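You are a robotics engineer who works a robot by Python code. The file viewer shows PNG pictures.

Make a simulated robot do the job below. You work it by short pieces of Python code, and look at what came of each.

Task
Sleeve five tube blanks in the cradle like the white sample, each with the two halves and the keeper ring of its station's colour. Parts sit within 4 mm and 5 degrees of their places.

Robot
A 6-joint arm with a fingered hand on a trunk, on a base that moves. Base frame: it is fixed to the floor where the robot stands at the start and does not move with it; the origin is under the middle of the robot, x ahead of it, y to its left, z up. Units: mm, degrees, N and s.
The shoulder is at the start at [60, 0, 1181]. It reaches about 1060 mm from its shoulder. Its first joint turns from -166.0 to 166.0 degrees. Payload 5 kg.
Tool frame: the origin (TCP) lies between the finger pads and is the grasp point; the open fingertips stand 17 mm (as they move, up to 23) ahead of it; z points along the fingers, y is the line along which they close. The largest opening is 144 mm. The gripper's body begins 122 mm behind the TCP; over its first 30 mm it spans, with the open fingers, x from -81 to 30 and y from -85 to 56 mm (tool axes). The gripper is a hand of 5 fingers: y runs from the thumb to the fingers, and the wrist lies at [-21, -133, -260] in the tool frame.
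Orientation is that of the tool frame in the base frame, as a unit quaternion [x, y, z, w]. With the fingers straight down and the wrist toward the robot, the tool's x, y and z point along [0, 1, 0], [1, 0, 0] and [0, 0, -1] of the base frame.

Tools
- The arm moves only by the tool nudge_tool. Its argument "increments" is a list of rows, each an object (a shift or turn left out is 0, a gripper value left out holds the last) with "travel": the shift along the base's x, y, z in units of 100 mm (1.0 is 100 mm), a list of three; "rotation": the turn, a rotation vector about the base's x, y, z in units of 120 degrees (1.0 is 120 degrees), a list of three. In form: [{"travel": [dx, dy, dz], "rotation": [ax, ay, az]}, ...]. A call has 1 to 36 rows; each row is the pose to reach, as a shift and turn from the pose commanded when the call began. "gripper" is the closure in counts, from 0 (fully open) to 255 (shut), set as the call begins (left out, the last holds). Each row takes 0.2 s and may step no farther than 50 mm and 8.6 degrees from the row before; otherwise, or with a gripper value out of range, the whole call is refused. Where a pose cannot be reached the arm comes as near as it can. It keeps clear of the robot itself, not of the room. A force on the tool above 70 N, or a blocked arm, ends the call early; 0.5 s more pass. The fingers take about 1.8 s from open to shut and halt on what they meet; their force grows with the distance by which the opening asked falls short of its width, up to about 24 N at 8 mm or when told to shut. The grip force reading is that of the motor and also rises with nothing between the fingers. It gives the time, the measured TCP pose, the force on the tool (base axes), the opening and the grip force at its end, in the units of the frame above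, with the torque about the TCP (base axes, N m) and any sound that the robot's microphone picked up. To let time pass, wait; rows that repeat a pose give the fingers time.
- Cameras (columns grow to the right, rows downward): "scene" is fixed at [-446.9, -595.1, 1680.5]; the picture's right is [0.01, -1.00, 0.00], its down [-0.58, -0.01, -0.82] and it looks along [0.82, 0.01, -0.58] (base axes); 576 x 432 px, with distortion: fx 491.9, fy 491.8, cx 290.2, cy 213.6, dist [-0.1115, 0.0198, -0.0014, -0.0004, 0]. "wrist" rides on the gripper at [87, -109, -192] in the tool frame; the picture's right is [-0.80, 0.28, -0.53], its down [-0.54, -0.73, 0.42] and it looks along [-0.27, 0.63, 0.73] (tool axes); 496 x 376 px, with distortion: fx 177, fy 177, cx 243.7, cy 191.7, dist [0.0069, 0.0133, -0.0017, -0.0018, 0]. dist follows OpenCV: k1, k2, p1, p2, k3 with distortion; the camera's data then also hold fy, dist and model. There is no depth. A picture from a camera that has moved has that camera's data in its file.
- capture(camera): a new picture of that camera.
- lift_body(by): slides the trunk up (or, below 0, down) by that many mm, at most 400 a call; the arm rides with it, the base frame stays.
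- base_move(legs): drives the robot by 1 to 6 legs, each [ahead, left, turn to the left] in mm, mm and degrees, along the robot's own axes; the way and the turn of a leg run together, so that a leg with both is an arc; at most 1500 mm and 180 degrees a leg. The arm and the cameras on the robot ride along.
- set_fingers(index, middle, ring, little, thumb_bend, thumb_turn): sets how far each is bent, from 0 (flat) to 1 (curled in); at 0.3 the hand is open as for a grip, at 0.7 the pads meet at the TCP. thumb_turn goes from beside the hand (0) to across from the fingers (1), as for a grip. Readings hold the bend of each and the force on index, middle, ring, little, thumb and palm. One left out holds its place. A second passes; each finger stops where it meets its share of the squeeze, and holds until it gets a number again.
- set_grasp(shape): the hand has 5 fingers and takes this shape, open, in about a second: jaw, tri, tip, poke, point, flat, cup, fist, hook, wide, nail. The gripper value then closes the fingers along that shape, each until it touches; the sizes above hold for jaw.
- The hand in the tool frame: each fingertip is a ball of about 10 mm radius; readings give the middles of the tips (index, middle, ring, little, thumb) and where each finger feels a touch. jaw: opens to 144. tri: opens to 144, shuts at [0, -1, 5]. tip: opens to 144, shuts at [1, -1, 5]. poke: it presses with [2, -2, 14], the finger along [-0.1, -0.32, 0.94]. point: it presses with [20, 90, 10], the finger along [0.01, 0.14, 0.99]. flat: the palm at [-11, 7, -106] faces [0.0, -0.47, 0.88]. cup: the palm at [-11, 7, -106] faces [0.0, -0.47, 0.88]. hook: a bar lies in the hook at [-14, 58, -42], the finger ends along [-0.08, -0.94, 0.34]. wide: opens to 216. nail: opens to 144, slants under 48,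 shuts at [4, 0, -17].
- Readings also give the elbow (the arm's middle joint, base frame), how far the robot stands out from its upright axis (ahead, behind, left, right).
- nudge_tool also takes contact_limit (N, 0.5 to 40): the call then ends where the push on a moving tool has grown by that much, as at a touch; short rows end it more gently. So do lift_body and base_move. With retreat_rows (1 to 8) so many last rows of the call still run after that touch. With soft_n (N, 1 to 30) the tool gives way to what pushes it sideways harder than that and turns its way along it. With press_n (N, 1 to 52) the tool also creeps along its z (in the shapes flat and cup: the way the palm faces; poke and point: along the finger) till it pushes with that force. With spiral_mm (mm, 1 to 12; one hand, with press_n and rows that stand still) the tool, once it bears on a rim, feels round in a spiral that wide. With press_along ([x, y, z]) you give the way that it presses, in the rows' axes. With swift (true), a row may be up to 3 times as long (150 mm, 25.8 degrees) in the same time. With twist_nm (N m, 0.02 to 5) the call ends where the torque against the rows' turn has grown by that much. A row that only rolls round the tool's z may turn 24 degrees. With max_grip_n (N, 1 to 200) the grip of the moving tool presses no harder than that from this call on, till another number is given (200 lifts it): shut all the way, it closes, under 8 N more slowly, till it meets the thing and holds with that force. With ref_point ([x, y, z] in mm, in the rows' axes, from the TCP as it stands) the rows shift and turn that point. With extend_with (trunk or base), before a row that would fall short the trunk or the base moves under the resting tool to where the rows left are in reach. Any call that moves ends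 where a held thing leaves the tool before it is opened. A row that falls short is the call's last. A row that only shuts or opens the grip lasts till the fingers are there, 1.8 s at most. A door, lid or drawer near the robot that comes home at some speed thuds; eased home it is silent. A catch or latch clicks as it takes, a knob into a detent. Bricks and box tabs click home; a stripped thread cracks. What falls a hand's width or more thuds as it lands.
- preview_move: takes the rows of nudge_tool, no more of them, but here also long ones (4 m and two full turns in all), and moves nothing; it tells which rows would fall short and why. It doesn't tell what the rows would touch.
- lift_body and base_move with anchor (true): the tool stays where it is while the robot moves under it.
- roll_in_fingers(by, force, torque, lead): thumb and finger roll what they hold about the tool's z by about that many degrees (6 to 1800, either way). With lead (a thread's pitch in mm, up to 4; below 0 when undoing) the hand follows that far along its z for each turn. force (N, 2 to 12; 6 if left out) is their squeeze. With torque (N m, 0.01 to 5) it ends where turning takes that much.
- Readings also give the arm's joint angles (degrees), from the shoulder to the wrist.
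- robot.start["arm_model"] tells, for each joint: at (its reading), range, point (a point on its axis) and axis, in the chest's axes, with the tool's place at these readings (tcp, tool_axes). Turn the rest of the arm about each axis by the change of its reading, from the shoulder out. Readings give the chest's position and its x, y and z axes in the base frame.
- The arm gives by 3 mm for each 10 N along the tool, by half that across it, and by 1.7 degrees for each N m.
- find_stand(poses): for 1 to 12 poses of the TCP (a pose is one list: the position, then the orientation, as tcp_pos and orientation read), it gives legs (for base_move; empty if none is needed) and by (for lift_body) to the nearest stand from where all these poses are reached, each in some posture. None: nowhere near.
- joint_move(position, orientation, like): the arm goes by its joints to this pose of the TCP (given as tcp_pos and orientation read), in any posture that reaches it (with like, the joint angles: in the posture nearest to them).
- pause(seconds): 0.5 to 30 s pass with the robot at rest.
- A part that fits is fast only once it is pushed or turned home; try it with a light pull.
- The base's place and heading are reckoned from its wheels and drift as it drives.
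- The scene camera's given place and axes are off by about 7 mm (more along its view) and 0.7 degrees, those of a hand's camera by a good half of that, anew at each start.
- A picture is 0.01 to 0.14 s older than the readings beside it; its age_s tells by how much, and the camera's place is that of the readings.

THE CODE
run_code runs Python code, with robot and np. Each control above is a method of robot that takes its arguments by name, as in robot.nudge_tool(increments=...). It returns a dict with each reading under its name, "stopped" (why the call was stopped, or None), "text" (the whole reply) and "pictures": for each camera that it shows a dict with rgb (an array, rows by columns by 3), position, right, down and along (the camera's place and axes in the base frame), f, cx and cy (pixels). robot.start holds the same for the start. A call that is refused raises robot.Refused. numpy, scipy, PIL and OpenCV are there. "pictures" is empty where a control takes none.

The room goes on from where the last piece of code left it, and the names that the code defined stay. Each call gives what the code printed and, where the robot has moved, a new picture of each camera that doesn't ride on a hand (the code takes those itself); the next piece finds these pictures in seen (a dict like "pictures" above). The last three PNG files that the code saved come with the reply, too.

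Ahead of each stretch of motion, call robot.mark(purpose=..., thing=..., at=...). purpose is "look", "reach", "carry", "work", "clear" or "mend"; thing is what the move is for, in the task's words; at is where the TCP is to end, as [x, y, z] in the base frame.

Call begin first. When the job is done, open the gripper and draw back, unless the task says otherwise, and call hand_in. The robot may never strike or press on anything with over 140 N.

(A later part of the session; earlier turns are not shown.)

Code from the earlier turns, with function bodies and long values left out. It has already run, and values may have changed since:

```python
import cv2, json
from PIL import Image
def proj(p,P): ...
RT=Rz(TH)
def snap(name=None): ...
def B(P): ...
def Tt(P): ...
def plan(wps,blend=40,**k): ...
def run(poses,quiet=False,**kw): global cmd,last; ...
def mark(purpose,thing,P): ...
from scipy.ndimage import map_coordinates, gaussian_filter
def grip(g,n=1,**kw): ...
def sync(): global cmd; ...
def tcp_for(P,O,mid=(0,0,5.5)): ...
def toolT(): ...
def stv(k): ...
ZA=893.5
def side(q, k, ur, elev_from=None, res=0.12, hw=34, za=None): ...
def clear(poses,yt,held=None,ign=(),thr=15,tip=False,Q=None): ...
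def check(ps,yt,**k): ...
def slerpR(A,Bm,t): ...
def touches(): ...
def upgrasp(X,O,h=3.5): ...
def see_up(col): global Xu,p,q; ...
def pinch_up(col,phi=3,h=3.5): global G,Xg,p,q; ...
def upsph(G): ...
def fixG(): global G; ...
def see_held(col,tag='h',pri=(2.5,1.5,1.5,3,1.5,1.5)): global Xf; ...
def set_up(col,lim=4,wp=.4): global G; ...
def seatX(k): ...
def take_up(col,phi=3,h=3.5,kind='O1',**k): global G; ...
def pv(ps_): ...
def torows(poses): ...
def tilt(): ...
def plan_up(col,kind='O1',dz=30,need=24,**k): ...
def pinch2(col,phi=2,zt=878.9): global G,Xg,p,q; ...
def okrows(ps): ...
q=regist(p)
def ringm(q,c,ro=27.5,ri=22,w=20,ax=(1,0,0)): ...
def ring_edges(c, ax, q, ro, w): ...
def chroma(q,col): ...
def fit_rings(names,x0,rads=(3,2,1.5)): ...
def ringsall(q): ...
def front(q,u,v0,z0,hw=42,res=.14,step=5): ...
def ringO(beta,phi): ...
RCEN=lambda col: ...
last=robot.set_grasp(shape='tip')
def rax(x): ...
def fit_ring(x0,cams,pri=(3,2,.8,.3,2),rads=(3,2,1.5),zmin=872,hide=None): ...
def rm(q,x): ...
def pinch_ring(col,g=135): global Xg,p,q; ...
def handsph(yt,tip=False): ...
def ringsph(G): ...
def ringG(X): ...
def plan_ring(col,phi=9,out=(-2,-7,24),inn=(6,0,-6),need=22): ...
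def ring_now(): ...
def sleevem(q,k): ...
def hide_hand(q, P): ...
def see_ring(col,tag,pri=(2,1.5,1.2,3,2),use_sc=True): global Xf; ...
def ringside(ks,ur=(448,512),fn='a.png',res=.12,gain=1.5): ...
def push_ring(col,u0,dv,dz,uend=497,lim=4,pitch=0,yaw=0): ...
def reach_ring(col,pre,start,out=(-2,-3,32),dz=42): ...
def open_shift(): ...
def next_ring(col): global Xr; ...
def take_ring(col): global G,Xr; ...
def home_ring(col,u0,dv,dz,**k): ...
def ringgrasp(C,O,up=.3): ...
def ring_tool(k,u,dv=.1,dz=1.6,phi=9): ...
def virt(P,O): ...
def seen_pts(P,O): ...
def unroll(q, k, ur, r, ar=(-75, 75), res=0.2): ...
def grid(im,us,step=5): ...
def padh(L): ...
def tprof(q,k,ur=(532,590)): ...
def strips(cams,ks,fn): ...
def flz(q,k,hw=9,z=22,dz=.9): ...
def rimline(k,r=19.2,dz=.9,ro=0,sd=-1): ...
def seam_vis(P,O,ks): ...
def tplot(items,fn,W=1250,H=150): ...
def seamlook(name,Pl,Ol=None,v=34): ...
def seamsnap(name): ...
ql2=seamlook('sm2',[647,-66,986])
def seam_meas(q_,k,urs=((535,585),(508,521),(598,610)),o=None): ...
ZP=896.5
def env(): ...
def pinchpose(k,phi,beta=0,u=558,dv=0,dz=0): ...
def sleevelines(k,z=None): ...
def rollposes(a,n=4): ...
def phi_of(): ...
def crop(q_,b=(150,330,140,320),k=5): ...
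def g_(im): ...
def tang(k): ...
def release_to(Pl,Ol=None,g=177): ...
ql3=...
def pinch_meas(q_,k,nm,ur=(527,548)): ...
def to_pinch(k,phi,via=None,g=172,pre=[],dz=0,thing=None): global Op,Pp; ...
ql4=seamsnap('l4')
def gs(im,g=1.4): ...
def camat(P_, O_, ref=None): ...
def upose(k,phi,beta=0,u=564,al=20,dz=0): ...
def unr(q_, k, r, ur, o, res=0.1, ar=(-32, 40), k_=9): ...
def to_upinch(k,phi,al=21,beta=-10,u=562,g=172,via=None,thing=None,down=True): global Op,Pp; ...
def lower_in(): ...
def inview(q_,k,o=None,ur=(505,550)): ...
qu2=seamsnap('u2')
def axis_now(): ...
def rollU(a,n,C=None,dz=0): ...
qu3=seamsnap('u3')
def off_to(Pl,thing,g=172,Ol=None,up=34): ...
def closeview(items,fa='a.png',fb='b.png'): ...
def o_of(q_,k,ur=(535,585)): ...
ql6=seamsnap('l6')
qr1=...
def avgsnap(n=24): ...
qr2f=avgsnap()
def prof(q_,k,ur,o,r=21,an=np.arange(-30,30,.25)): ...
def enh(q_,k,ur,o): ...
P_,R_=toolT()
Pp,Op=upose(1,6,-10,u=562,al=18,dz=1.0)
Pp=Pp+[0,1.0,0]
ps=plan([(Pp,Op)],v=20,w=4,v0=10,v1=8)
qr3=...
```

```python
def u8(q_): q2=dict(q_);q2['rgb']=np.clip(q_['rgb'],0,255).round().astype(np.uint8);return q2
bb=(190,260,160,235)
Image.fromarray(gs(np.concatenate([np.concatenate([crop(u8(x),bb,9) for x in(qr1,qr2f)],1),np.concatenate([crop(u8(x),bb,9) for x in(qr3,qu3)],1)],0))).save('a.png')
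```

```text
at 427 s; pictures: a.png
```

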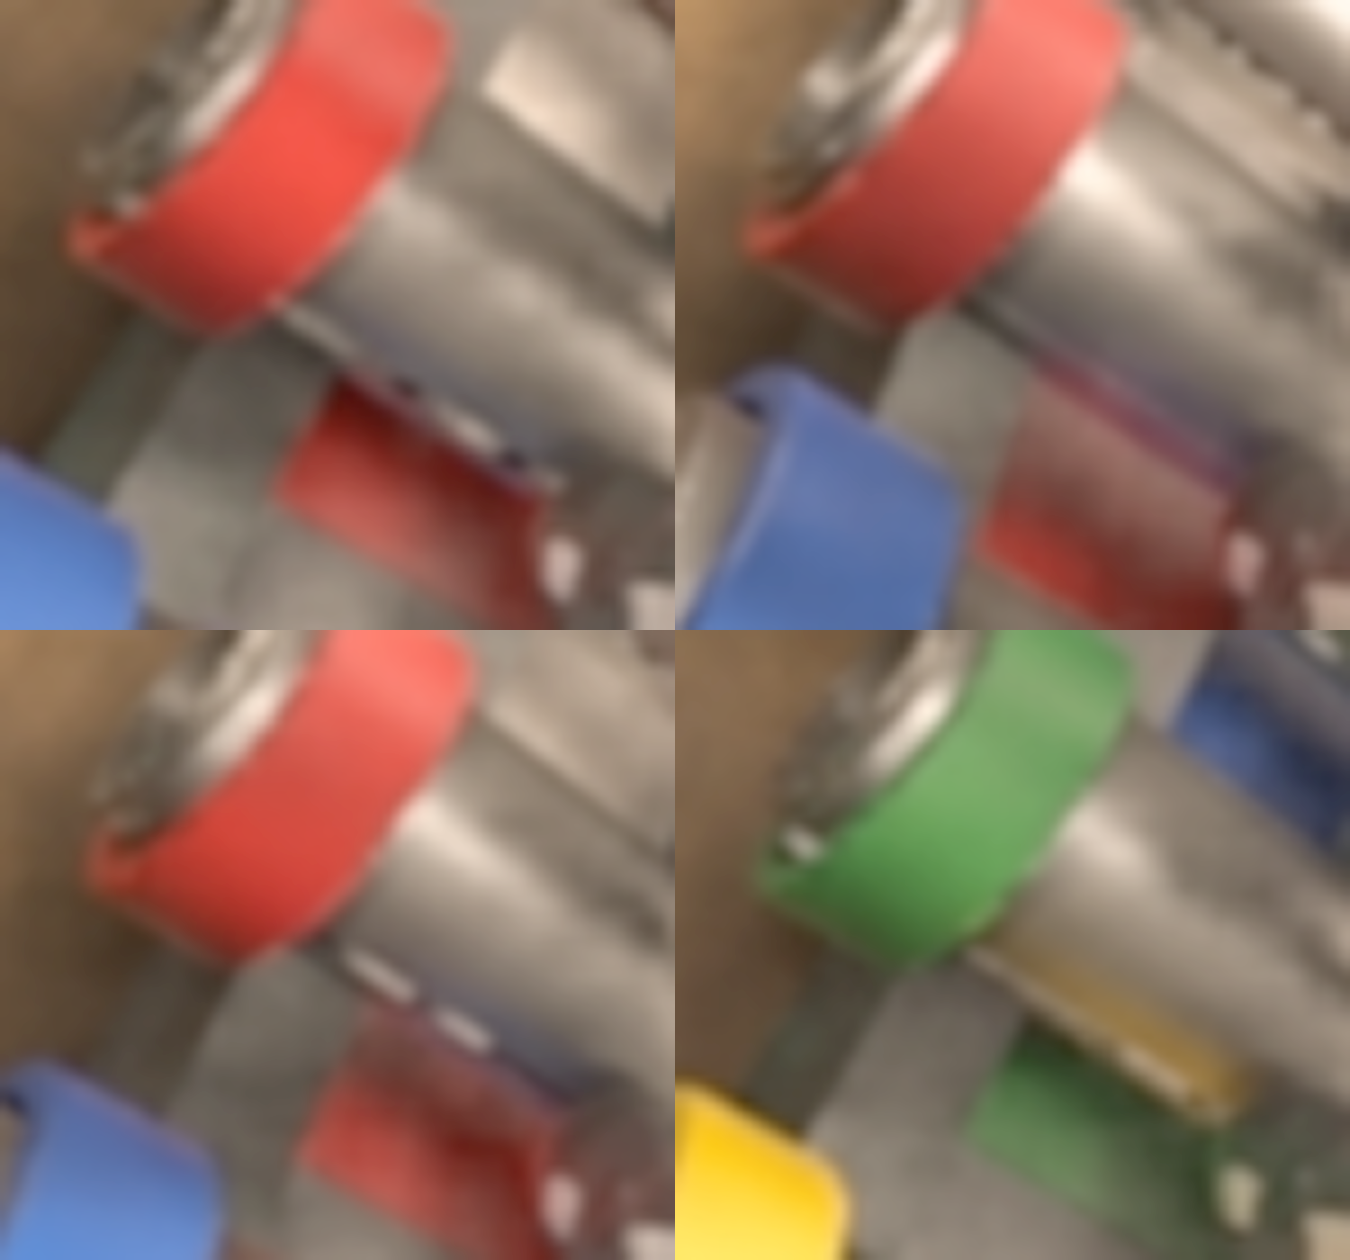

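```python
def Maxis(C):
    P_,R_=toolT();F=Tt(last['force']);M=Tt(last['torque']);return (M+np.cross((P_-C)/1000,F))[0]
C=np.array([562,stv(1)+1.8,ZP+.3])
f0=phi_of();ps=rollU(7,4,C=C,dz=-.8);check(ps,28,thr=10,tip=True,ign=('sleeve1','tube1'))
run(ps,twist_nm=.4)
print(phi_of()-f0,last['fingertips'],touches(),Maxis(C));tang(1)
qr4=seamsnap('r4');qr4=avgsnap(16)
tplot([(qr2f,1,(528,552),'closed'),(qr3,1,(528,552),'grip'),(qr4,1,(528,552),'now'),(qr4,1,(512,526),'now')],'b.png')
Image.fromarray(gs(np.concatenate([crop(u8(x),bb,9) for x in(qr3,qr4)],1))).save('a.png')
```

```text
rows 4 ok True min [ 27.  15. 142. -89. -62.  29.] max [ 31.  18. 143. -85. -55.  32.] maxstep [1. 1. 0. 2. 2. 2.]
   {}
t 428.1 stop None tcpT [ 561.39 -118.84  910.6 ] cmdT [ 560.87 -117.76  909.36] rot err [-0.3   0.02  0.11] F [-0.92  1.13  4.5 ] M [ 0.04 -0.02  0.02] w 34.6 g 17.4 ff [18.2, 0.0, 0.1, 0.0, 16.0, 0.1] q [ 30.4  18.  141.8 -86.  -61.4  29.6] chest z 1181.6
    ['touch: [[0.2, 18.6, 7.3], -, -, -, [-0.4, -20.6, 5.7]]', "joints allow a turn about the tool's z of: [10.0, -130.0]"]
6.69560382408913 [[-0.4, 25.6, 5.7], [-12.5, -3.9, -82.8], [-36.1, -6.9, -93.0], [-52.2, -8.6, -99.9], [-0.3, -27.2, 3.3]] [[0.2, 18.6, 7.3], None, None, None, [-0.4, -20.6, 5.7]] 0.013929443949256139
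[562.53  19.33  11.22] 22.4 30.1
[562.72 -19.25   4.09] 19.7 12.0
regist r4 48 [ 0.01 -0.04  0.03 -1.18 -0.99 -1.14] shiftT [-1.87 -0.36  0.2 ]
at 428 s; pictures: scene, b.png, a.png
```

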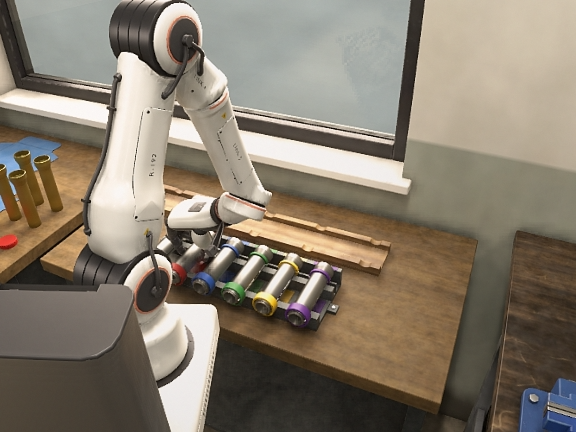

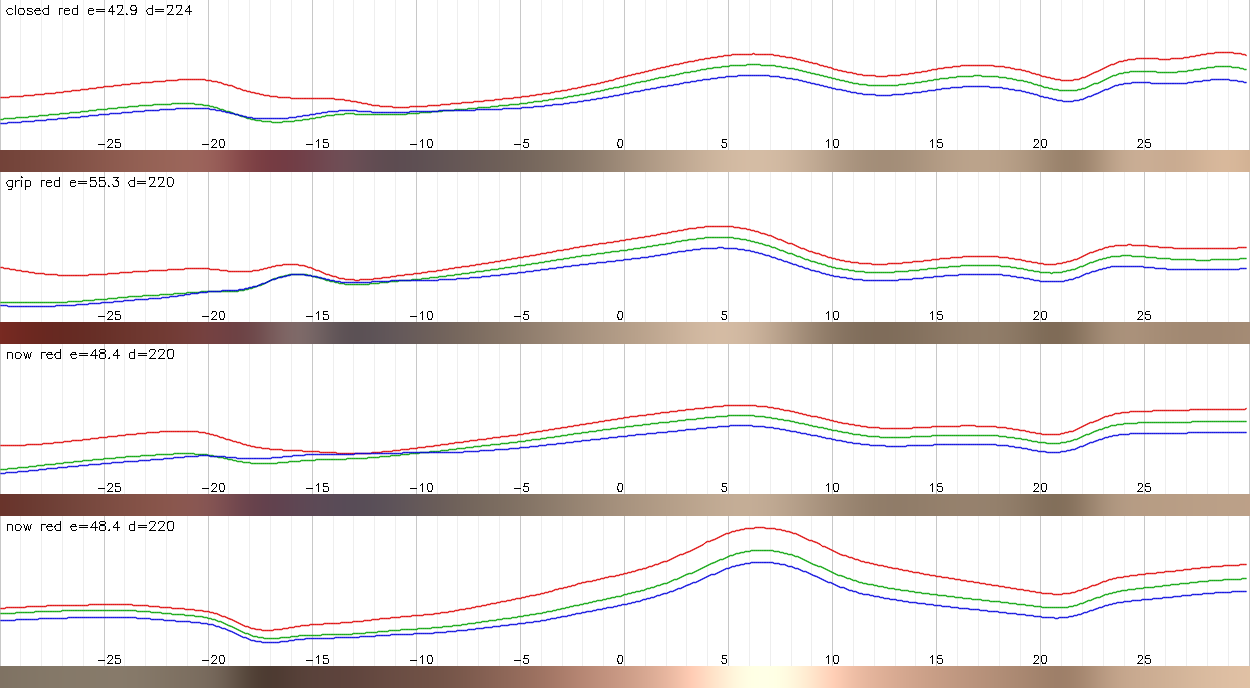

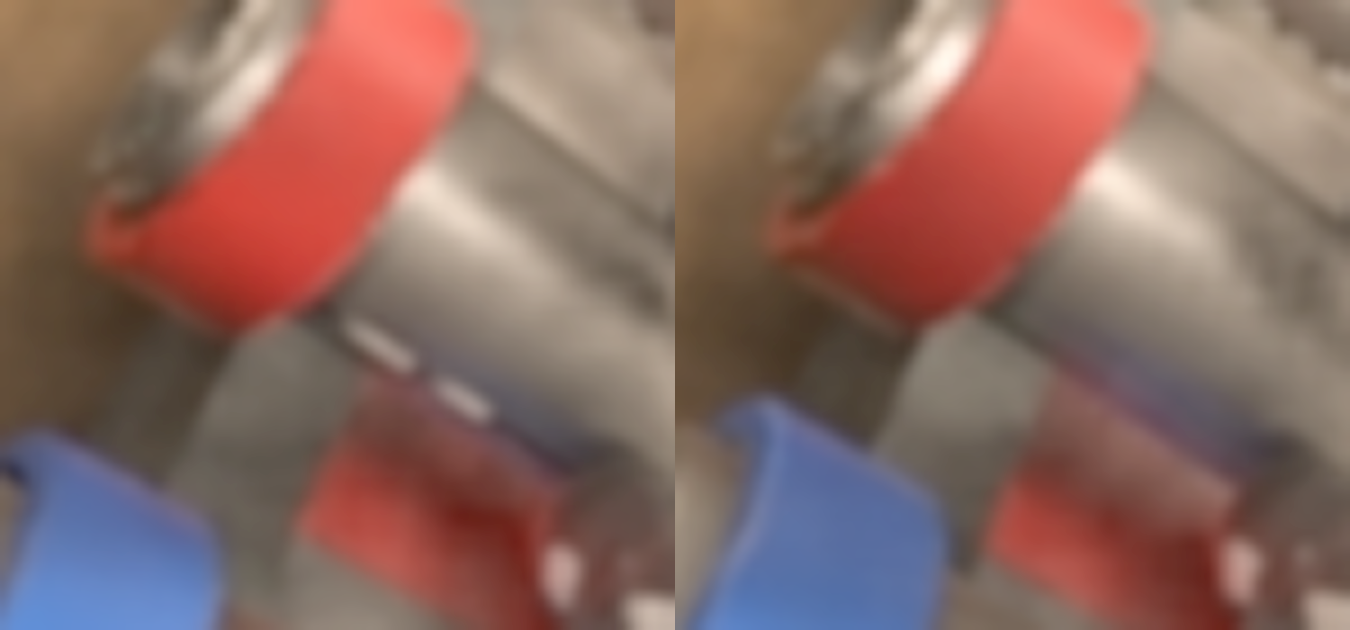

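```python
qr4=avgsnap(60)
def enh2(q_,k,ur,o,gain=14,s=14):
    an,im=prof(q_,k,ur,o);im=im[::-1];hp_=im-gaussian_filter(im,(s,0,0));out=np.clip(128+hp_*gain,0,255).astype(np.uint8);out=cv2.resize(out,(400,720))
    for a in range(-25,30,5):
        y=int((30-a)*12);cv2.line(out,(0,y),(8,y),(255,255,0),1);cv2.putText(out,str(a),(10,y+4),0,.4,(255,255,0),1)
    return out
def sil(q_,k,ur):
    ts,pr,tt,e,s_=tprof(q_,k,ur);g=np.linalg.norm(np.gradient(gaussian_filter(pr,(2,0)),axis=0),axis=1)
    pk=lambda lo,hi:ts[(ts>lo)&(ts<hi)][np.argmax(g[(ts>lo)&(ts<hi)])];return round(pk(21,25),1),round(pk(-21.5,-17.5),1)
for x in(qr2f,qr3,qr4): print(sil(x,1,(530,550)),sil(x,1,(514,526)))
Image.fromarray(np.concatenate([enh2(qr2f,1,(508,552),2.0),enh2(qr3,1,(508,552),1.3),enh2(qr4,1,(508,552),1.5)],1)).save('a.png')
Image.fromarray(gs(np.concatenate([side(u8(x),1,(470,530),res=.12) for x in(qr2f,qr3,qr4)],1),1.6)).save('b.png')
```

```text
(np.float64(22.8), np.float64(-18.8)) (np.float64(22.8), np.float64(-17.7))
(np.float64(22.1), np.float64(-17.6)) (np.float64(22.1), np.float64(-17.6))
(np.float64(22.2), np.float64(-19.1)) (np.float64(22.5), np.float64(-18.7))
at 428 s; pictures: a.png, b.png
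```

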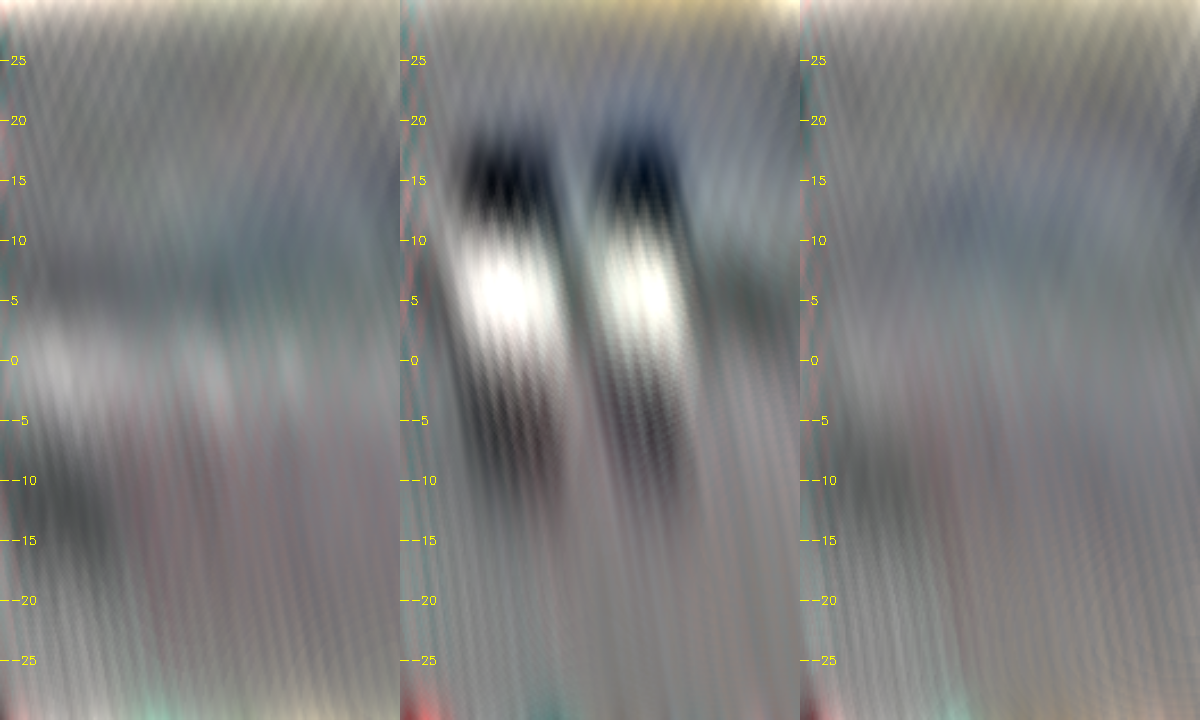

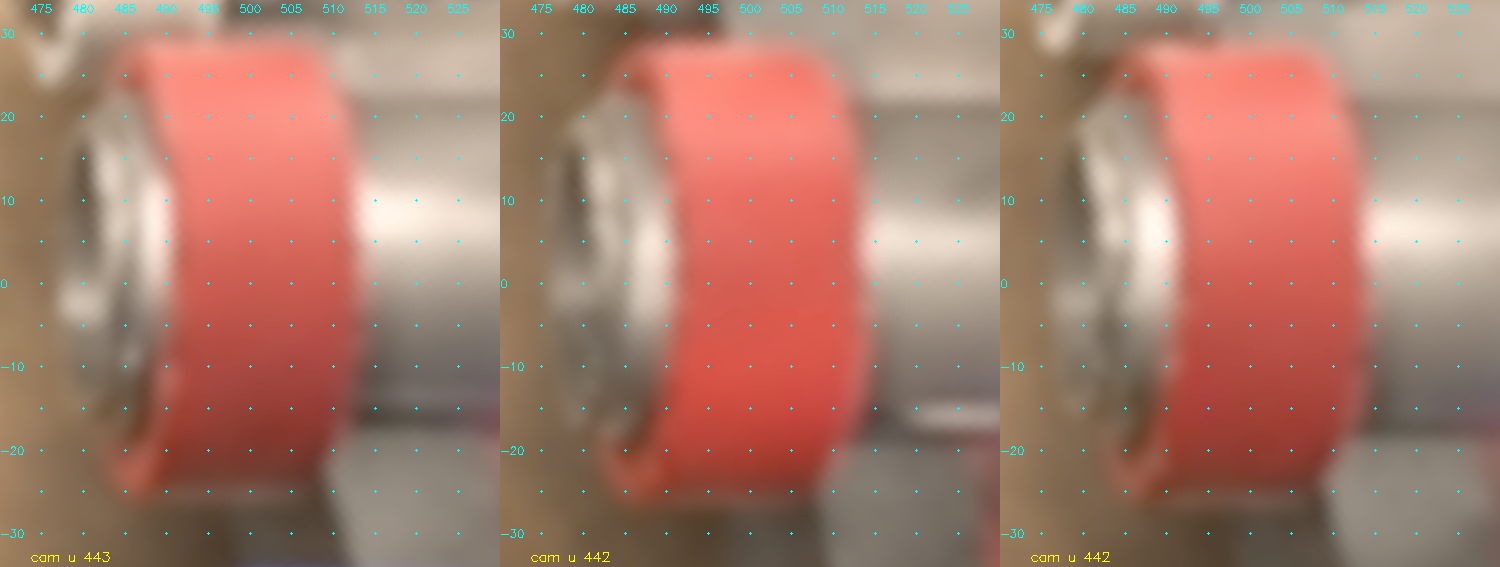

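```python
f0=phi_of();ps=rollU(5,3,C=C,dz=-.5);check(ps,27,thr=10,tip=True,ign=('sleeve1','tube1'))
run(ps,twist_nm=.4)
print(phi_of()-f0,last['fingertips'],touches(),Maxis(C));tang(1)
FF=[];
for i in range(12):
    w=robot.capture(camera='wrist');FF.append(np.r_[Tt(w['force']),Tt(w['torque'])] if 'force' in w else np.zeros(6))
print(np.mean(FF,0),np.std(FF,0))
qr5=seamsnap('r5');qr5=avgsnap(40)
print(sil(qr5,1,(530,550)),sil(qr5,1,(514,526)))
Image.fromarray(np.concatenate([enh2(qr2f,1,(508,552),2.0),enh2(qr4,1,(508,552),1.5),enh2(qr5,1,(508,552),sum(sil(qr5,1,(530,550)))/2)],1)).save('a.png')
Image.fromarray(gs(np.concatenate([crop(u8(x),bb,9) for x in(qr2f,qr5)],1))).save('b.png')
```

```text
rows 3 ok True min [ 32.  19. 141. -85. -68.  28.] max [ 34.  22. 142. -83. -64.  29.] maxstep [1. 1. 0. 1. 2. 1.]
   {}
t 429.0 stop None tcpT [ 561.69 -120.56  909.9 ] cmdT [ 561.39 -120.03  909.86] rot err [-0.15  0.03 -0.16] F [-0.21  0.24  4.  ] M [-0.07 -0.01  0.  ] w 34.6 g 18.0 ff [17.8, 0.0, 0.1, 0.0, 16.7, 0.0] q [ 33.7  21.4 140.9 -83.6 -67.6  28. ] chest z 1181.6
    ['touch: [[-0.3, 18.9, 7.0], -, -, -, [-0.2, -20.6, 6.6]]', "joints allow a turn about the tool's z of: [10.0, -130.0]"]
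4.854132229620946 [[-0.4, 25.6, 5.7], [-12.5, -3.9, -82.8], [-36.1, -6.9, -93.0], [-52.2, -8.6, -99.9], [-0.3, -27.2, 3.3]] [[-0.3, 18.9, 7.0], None, None, None, [-0.2, -20.6, 6.6]] -0.0909978743057406
[563.33  17.95  12.65] 22.0 35.2
[562.93 -19.78   0.96] 19.8 2.8
[0. 0. 0. 0. 0. 0.] [0. 0. 0. 0. 0. 0.]
regist r5 51 [ 0.04  0.02  0.02  0.46 -1.14 -0.44] shiftT [-0.55  0.36  1.13]
(np.float64(22.5), np.float64(-18.9)) (np.float64(22.7), np.float64(-18.0))
at 429 s; pictures: scene, a.png, b.png
```

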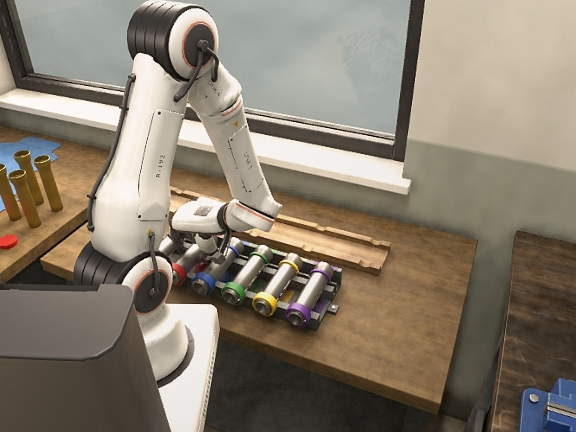

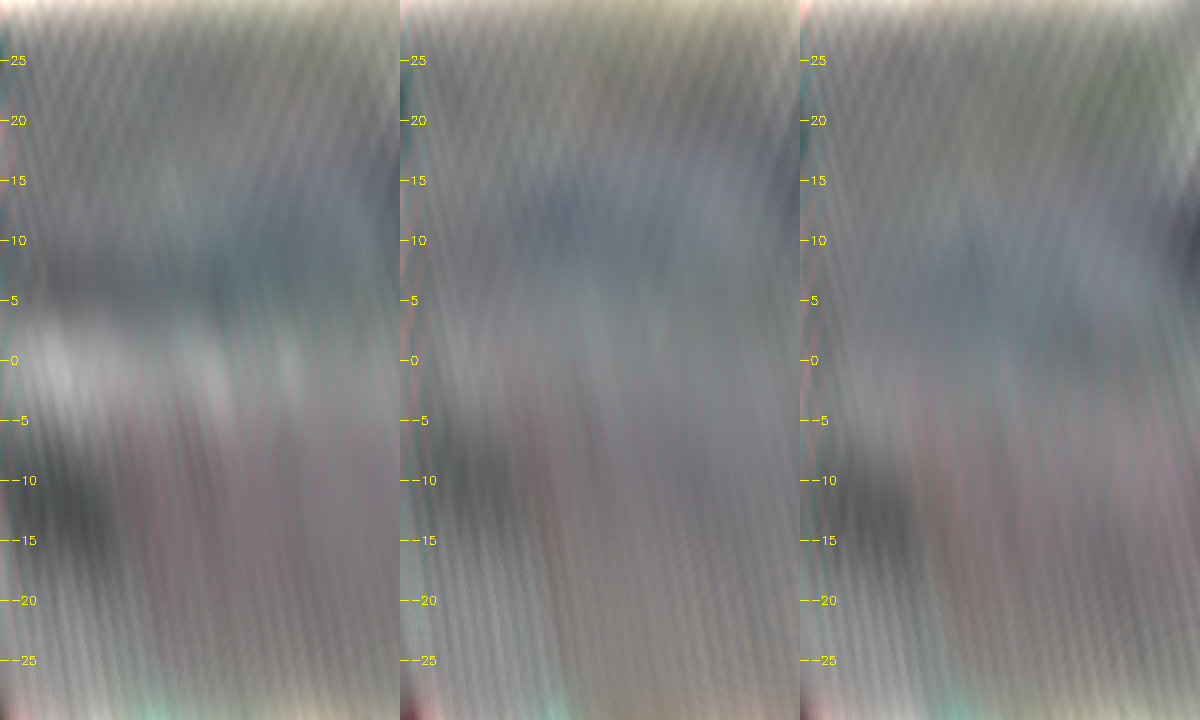

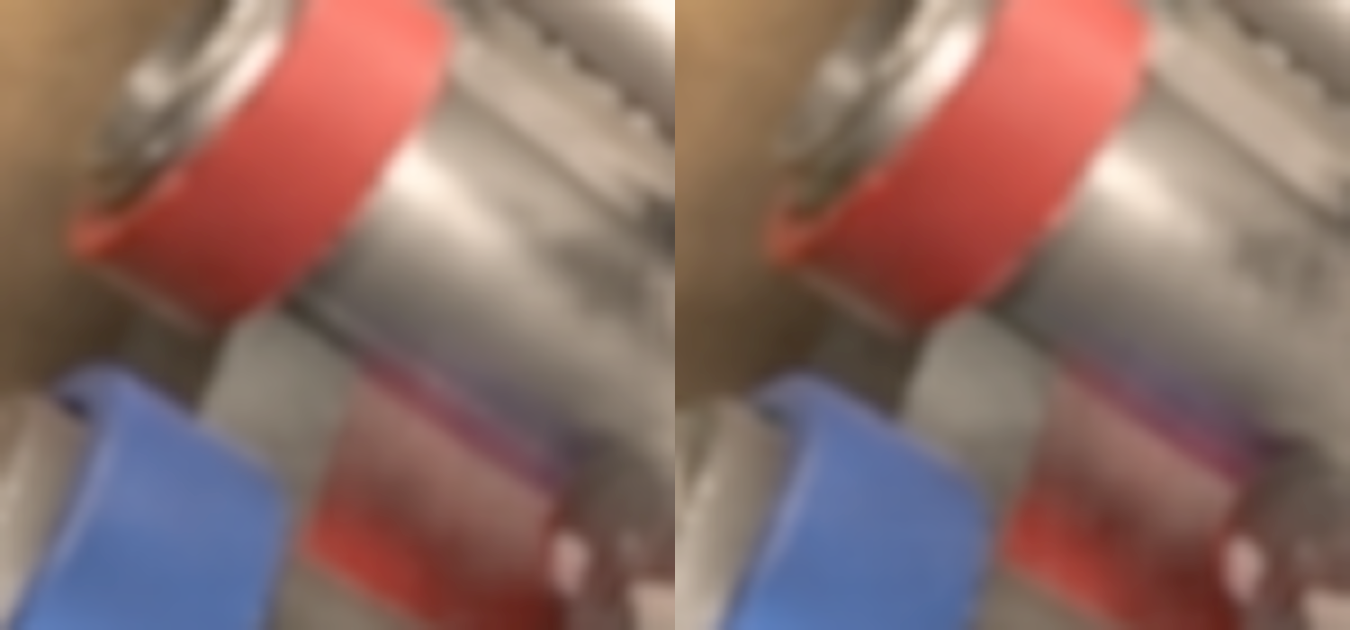

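```python
f0=phi_of()
grip(255,max_grip_n=4.5);print(last['fingertips'],touches(),Maxis(C))
ps=rollU(-15.5,6,C=C,dz=.5);check(ps,29,thr=10,tip=True,ign=('sleeve1','tube1'));assert okrows(ps)
run(ps,twist_nm=.3)
print(phi_of()-f0,last['fingertips'],touches(),Maxis(C));tang(1)
qr6=seamsnap('r6')
Image.fromarray(gs(np.concatenate([crop(u8(x),bb,7) for x in(qr1,qr6,qu3)],1))).save('a.png')
tplot([(qr1,1,(515,552),'before'),(qr3,1,(515,552),'regrip'),(qr6,1,(515,552),'now'),(qu3,3,(515,552),'green ok')],'b.png')
```

```text
t 429.7 stop None tcpT [ 561.88 -120.48  909.8 ] cmdT [ 561.39 -120.03  909.86] rot err [ 0.01 -0.07 -0.19] F [-0.34  0.29  5.2 ] M [-0.04  0.01 -0.02] w 34.6 g 6.5 ff [8.0, 0.0, 0.0, 0.0, 7.4, 0.1] q [ 33.7  21.5 140.9 -83.5 -67.6  28. ] chest z 1181.6
    ['mean force: [-0.08, 0.17, 4.68]', 'touch: [[0.2, 19.1, 5.9], -, -, -, [0.3, -21.4, 7.1]]', "joints allow a turn about the tool's z of: [10.0, -130.0]"]
[[-0.1, 26.6, 5.6], [-12.9, -3.0, -83.7], [-35.4, -5.8, -92.7], [-52.2, -8.6, -99.9], [0.0, -29.0, 3.7]] [[0.2, 19.1, 5.9], None, None, None, [0.3, -21.4, 7.1]] -0.059216141302394554
rows 6 ok True min [ 22.  12. 142. -93. -64.  28.] max [ 32.  20. 143. -85. -48.  36.] maxstep [2. 2. 1. 2. 3. 2.]
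   {}
every row is in reach 6
t 431.3 stop None tcpT [ 561.29 -115.83  910.3 ] cmdT [ 561.89 -116.86  910.86] rot err [ 0.15  0.15 -0.01] F [0.43 0.51 3.1 ] M [ 0.   -0.01 -0.04] w 36.5 g 4.8 ff [5.4, 0.0, 0.0, 0.0, 4.3, 0.0] q [ 22.3  12.1 142.7 -93.6 -48.1  36. ] chest z 1181.5
    ['touch: [[0.6, 19.2, 6.5], -, -, -, [0.0, -22.1, 6.9]]', "joints allow a turn about the tool's z of: [10.0, -120.0]"]
-15.19868037881839 [[-0.4, 25.9, 5.0], [-12.0, -3.6, -81.2], [-34.6, -7.2, -91.1], [-52.7, -9.6, -98.2], [-0.1, -29.9, 4.7]] [[0.6, 19.2, 6.5], None, None, None, [0.0, -22.1, 6.9]] -0.000487458397777904
[561.95  22.07   8.16] 23.5 20.3
[562.36 -19.18   6.02] 20.1 17.4
regist r6 66 [-0.01 -0.09  0.02 -0.78 -0.54 -0.46] shiftT [-1.05 -0.1  -0.05]
at 431 s; pictures: scene, a.png, b.png
```

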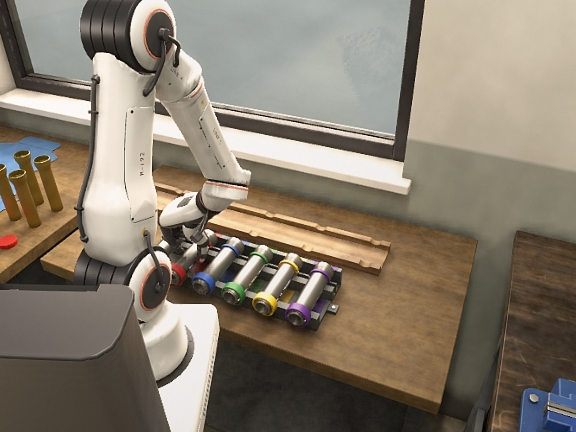

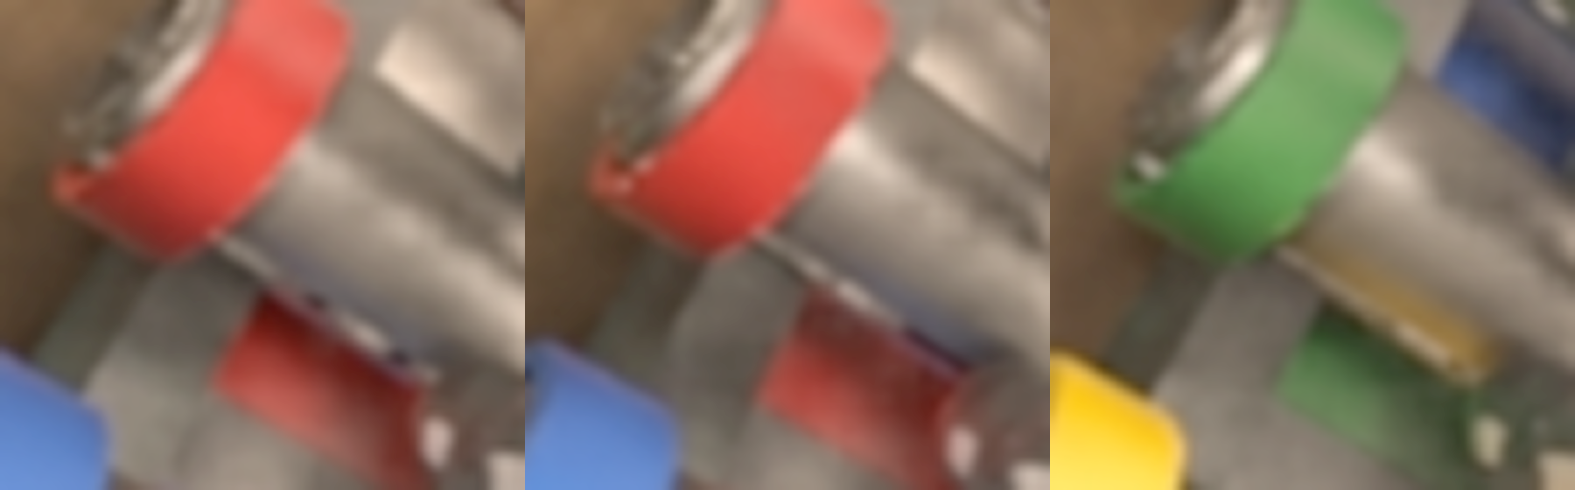

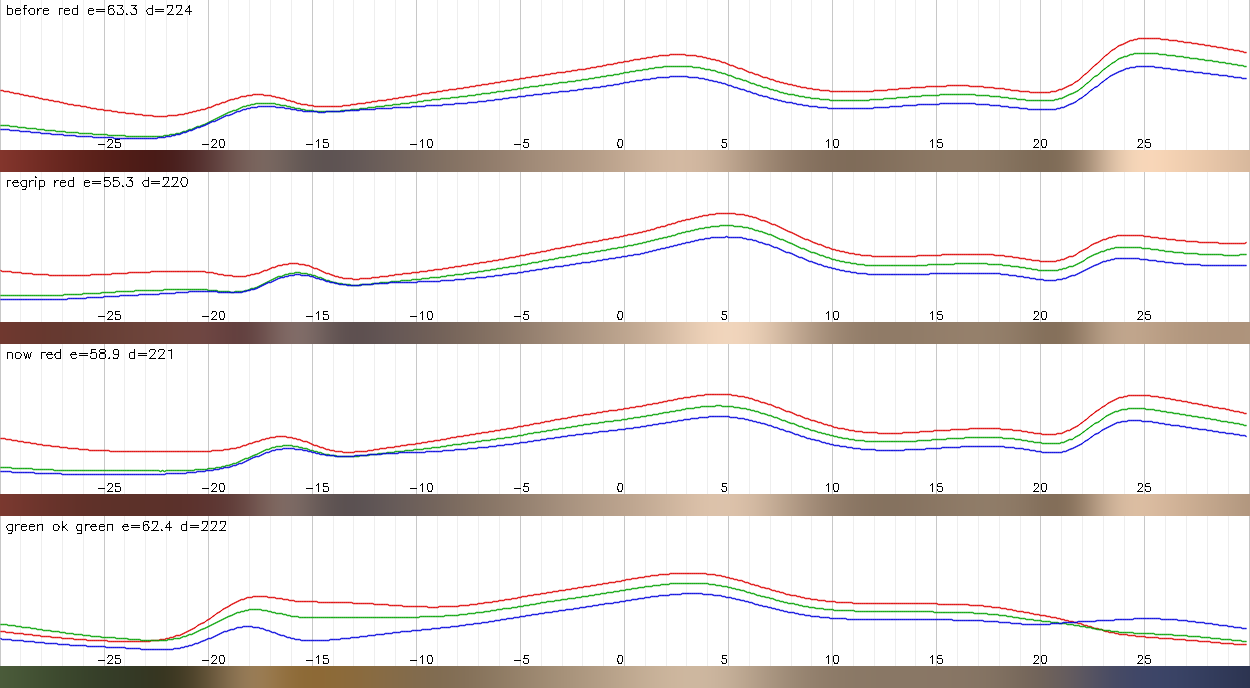

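```python
Pl=[632,stv(1)+47,982]
if off_to(Pl,'red upper half',g=173):
    ql7=seamsnap('l7')
    seam_meas(ql7,1);seam_meas(ql7,0);s7=sil(ql7,1,(535,585));print(s7)
    closeview([(ql3,2,2.0),(ql7,1,sum(s7)/2),(ql6,1,1.6),(ql2,1,1.35)])
    tplot([(ql7,1,(535,585),'now'),(ql6,1,(535,585),'before'),(ql3,2,(535,585),'ref'),(ql7,0,(535,585),'sample')],'b.png')
```

```text
t 432.8 stop None tcpT [ 560.94 -117.29  910.6 ] cmdT [ 561.89 -116.86  910.86] rot err [0.24 0.18 0.24] F [-0.15  0.59  0.2 ] M [-0.02  0.    0.01] w 47.0 g 0.1 ff [0.1, 0.0, 0.0, 0.0, 0.0, 0.0] q [ 22.4  12.2 142.7 -93.4 -48.2  35.7] chest z 1181.6
    ['mean force: [0.14, 0.1, 0.61]', "joints allow a turn about the tool's z of: [10.0, -120.0]"]
[[0.0, 32.9, 5.2], [-11.6, -6.5, -71.4], [-34.8, -8.7, -83.7], [-51.8, -12.4, -90.8], [-0.6, -34.2, 4.5]] [None, None, None, None, None]
rows 10 ok True min [  23.    7.  121.  -98. -100.   38.] max [ 34.  35. 143. -71. -49.  53.] maxstep [3. 5. 3. 4. 8. 5.]
   {('thumb', 'sleeve1'): (3.9, 0)}
every row is in reach 10
t 435.8 stop None tcpT [632.57 -71.74 981.4 ] cmdT [632.   -71.43 982.  ] rot err [-0.24  0.35 -0.15] F [ 1.01 -0.33  1.  ] M [-0.04  0.02  0.01] w 47.5 g 0.1 ff [0.0, 0.1, 0.0, 0.0, 0.1, 0.1] q [  33.6   35.2  121.1  -71.3 -100.    53.1] chest z 1181.6
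    ["joints allow a turn about the tool's z of: [60.0, -190.0]"]
regist l7 56 [-0.09 -0.02  0.05 -0.66  0.09  0.03] shiftT [-0.46  0.12 -0.48]
red    e44.5 top 23.1 bot -19.6 o 1.75  [upper edge,dip,rim,lower edge] [[12.9, 10.1, 1.2, -9.0], [13.5, 10.7, 1.5, -7.5], [12.6, 9.7, 2.6, 2.3]]
white  e33.3 top 23.6 bot -19.7 o 1.95  [upper edge,dip,rim,lower edge] [[7.0, 4.1, -7.2, -16.6], [7.0, 4.1, -3.1, -3.5], [6.7, 2.9, -3.8, -4.1]]
(np.float64(23.1), np.float64(-19.6))
at 437 s; pictures: scene, a.png, b.png
```

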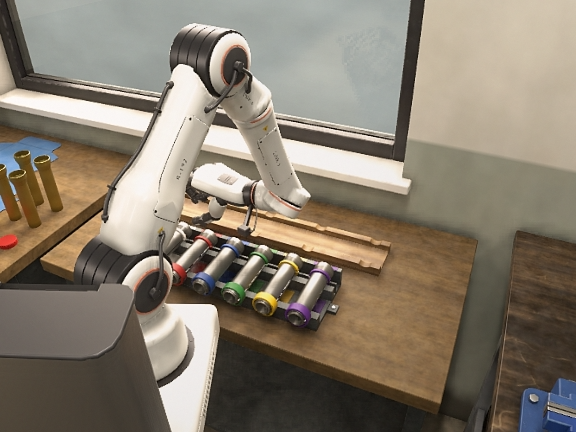

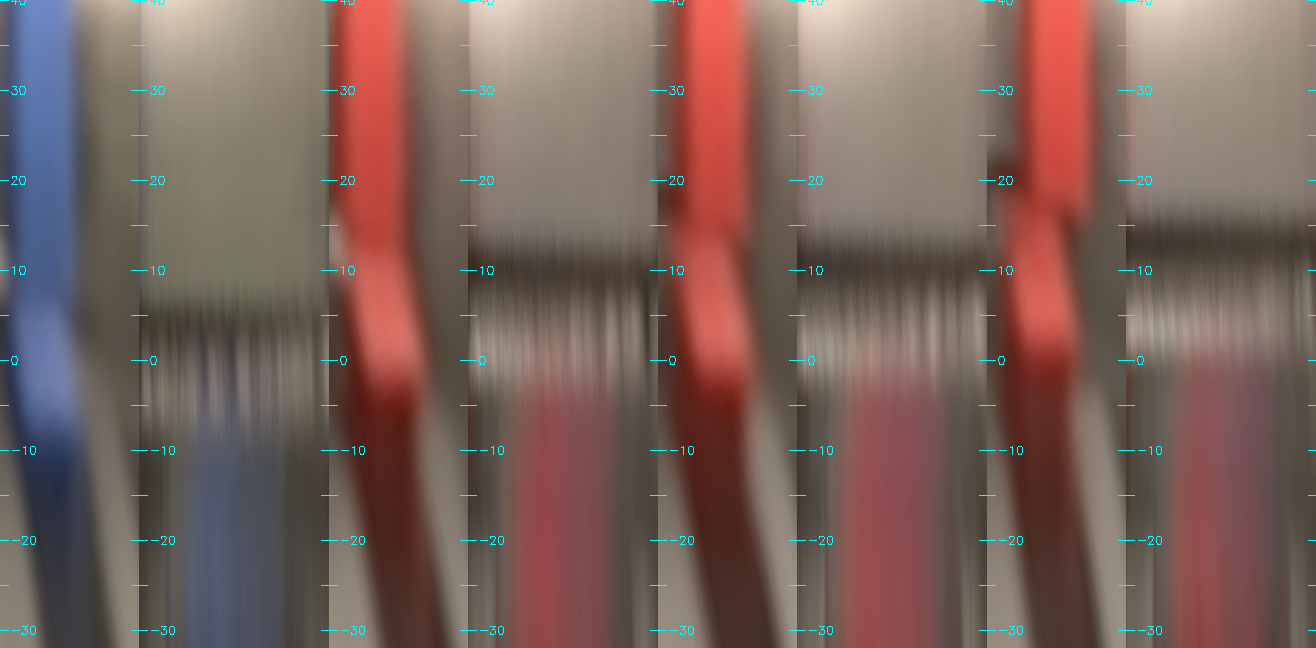

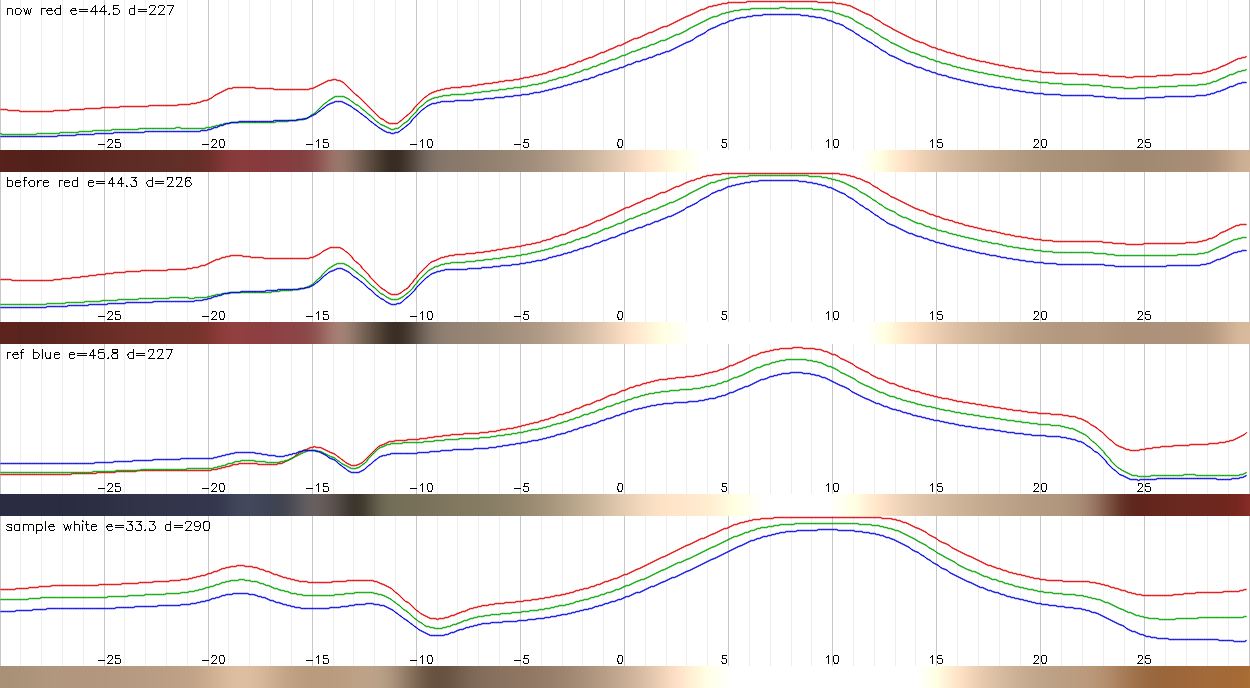

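```python
def gpose(k,th,ti,beta=-10,u=562,dv=.9,dz=.4):
    # thumb ball at th degrees above the axis plane on the right, index ball at ti on the left
    A=np.array([u,stv(k)+dv-31.5*np.cos(np.radians(th)),ZP+dz+31.5*np.sin(np.radians(th))]);I=np.array([u,stv(k)+dv+30.5*np.cos(np.radians(ti)),ZP+dz+30.5*np.sin(np.radians(ti))])
    phi=np.degrees(np.arctan2(I[2]-A[2],I[1]-A[1]))+1.4;O=ringO(beta,phi);return tcp_for((A+I)/2,O,(0,-.9,4.8)),O,phi
Pp,Op,ph=gpose(1,4.5,13);print(Pp,ph,clear([(B(Pp),RT@Op)],33.5,thr=12,tip=True))
sync();Pa=Pp+[0,-1.5,26]
ps=plan([(Pa+[8,0,24],slerpR(Op,ringO(-2,42),.12),24),(Pa,Op)],v=34,w=6.5);check(ps,34,thr=7,tip=True);assert okrows(ps)
mark('mend','red lower half: roll it level like the sample',Pp)
run(ps,gripper=172)
sync();run(plan([(Pp+[0,-.5,0],Op)],v=5,w=6,v0=5,v1=4),contact_limit=3)
print(last['fingertips'],touches(),toolT()[0]-Pp)
def balls(k):
    P_,R_=toolT();f=np.array(last['fingertips']);out=[]
    for j in(4,0):
        w=P_+R_@f[j]-[0,stv(k)+1.3,ZP+.4];out.append((round(np.hypot(w[1],w[2]),1),round(np.degrees(np.arctan2(w[2],abs(w[1]))),1)))
    return 'thumb r,ang %s index %s'%tuple(str(tuple(float(y) for y in x)) for x in out)
print(balls(1))
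```

```text
[ 561.17 -117.93  906.36] 5.507763777324353 {('index', 'sleeve1'): (4.1, 0), ('index', 'tube1'): (8.2, 0), ('index', 'sleeve0'): (8.5, 0), ('thumb', 'sleeve1'): (1.6, 0), ('thumb', 'tube1'): (5.1, 0), ('thumb', 'sleeve2'): (11.6, 0)}
rows 9 ok True min [ 25.   9. 123. -95. -98.  39.] max [ 34.  34. 143. -73. -53.  52.] maxstep [2. 5. 4. 4. 7. 2.]
   {}
every row is in reach 9
t 438.9 stop None tcpT [ 560.3  -117.57  932.8 ] cmdT [ 561.17 -119.43  932.36] rot err [-0.09 -0.38  0.23] F [-0.33 -0.25  0.4 ] M [-0.01 -0.03  0.01] w 47.5 g 0.1 ff [0.0, 0.0, 0.0, 0.1, 0.0, 0.1] q [ 24.9   9.4 143.  -94.3 -53.1  38.6] chest z 1181.6
    ["joints allow a turn about the tool's z of: [10.0, -120.0]"]
t 440.5 stop None tcpT [ 561.14 -119.27  906.5 ] cmdT [ 561.17 -118.43  906.36] rot err [0.23 0.38 0.29] F [ 0.07  0.35 -0.4 ] M [-0.04  0.   -0.05] w 47.5 g 0.1 ff [0.1, 0.0, 0.0, 0.0, 0.0, 0.0] q [ 25.2  14.8 142.1 -91.1 -52.3  33.2] chest z 1181.6
    ["joints allow a turn about the tool's z of: [10.0, -120.0]"]
[[-0.5, 33.8, 5.8], [-11.7, -5.7, -66.6], [-34.9, -10.2, -78.4], [-52.3, -11.1, -87.5], [-0.6, -34.2, 4.5]] [None, None, None, None, None] [-0.03 -1.34  0.14]
thumb r,ang (35.8, 3.0) index (32.9, 12.9)
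at 441 s; pictures: scene
```

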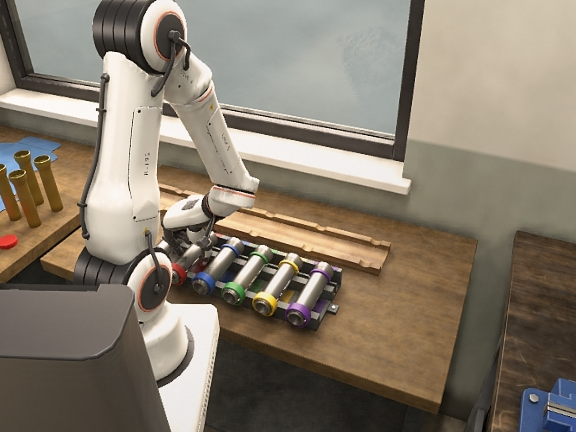

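```python
qa0=seamsnap('a0');qa0=avgsnap(12)
grip(255,max_grip_n=20);print(last['fingertips'],touches(),phi_of());tang(1);print(balls(1))
qa1=seamsnap('a1');qa1=avgsnap(12)
Image.fromarray(gs(np.concatenate([crop(u8(x),bb,9) for x in(qa0,qa1)],1))).save('a.png')
tplot([(qa0,1,(515,552),'open'),(qa1,1,(515,552),'grip')],'b.png')
```

```text
regist a0 67 [ 0.13 -0.09 -0.02 -0.5  -1.05 -0.19] shiftT [-1.05  0.5   0.18]
t 442.0 stop None tcpT [ 561.82 -119.09  907.  ] cmdT [ 561.17 -118.43  906.36] rot err [0.23 0.38 0.29] F [0.91 2.68 2.5 ] M [0.04 0.01 0.02] w 36.9 g 19.9 ff [18.2, 0.0, 0.0, 0.0, 16.0, 0.0] q [ 25.1  14.7 142.1 -91.1 -52.4  33.2] chest z 1181.6
    ['mean force: [0.51, 0.88, 0.8]', 'touch: [[0.4, 22.0, 6.8], -, -, -, [0.0, -20.0, 4.6]]', "joints allow a turn about the tool's z of: [10.0, -120.0]"]
[[-0.3, 28.6, 5.2], [-11.8, -5.8, -76.1], [-34.9, -9.6, -87.0], [-51.1, -9.6, -95.7], [0.5, -28.2, 3.2]] [[0.4, 22.0, 6.8], None, None, None, [0.0, -20.0, 4.6]] 5.73307853008029
[562.52  21.91   5.96] 22.7 15.2
[562.63 -20.1    3.99] 20.5 11.2
thumb r,ang (30.0, 7.8) index (28.1, 16.3)
regist a1 68 [ 0.21 -0.05 -0.03 -0.73 -0.82 -0.36] shiftT [-1.14  0.17  0.04]
at 442 s; pictures: scene, a.png, b.png
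```

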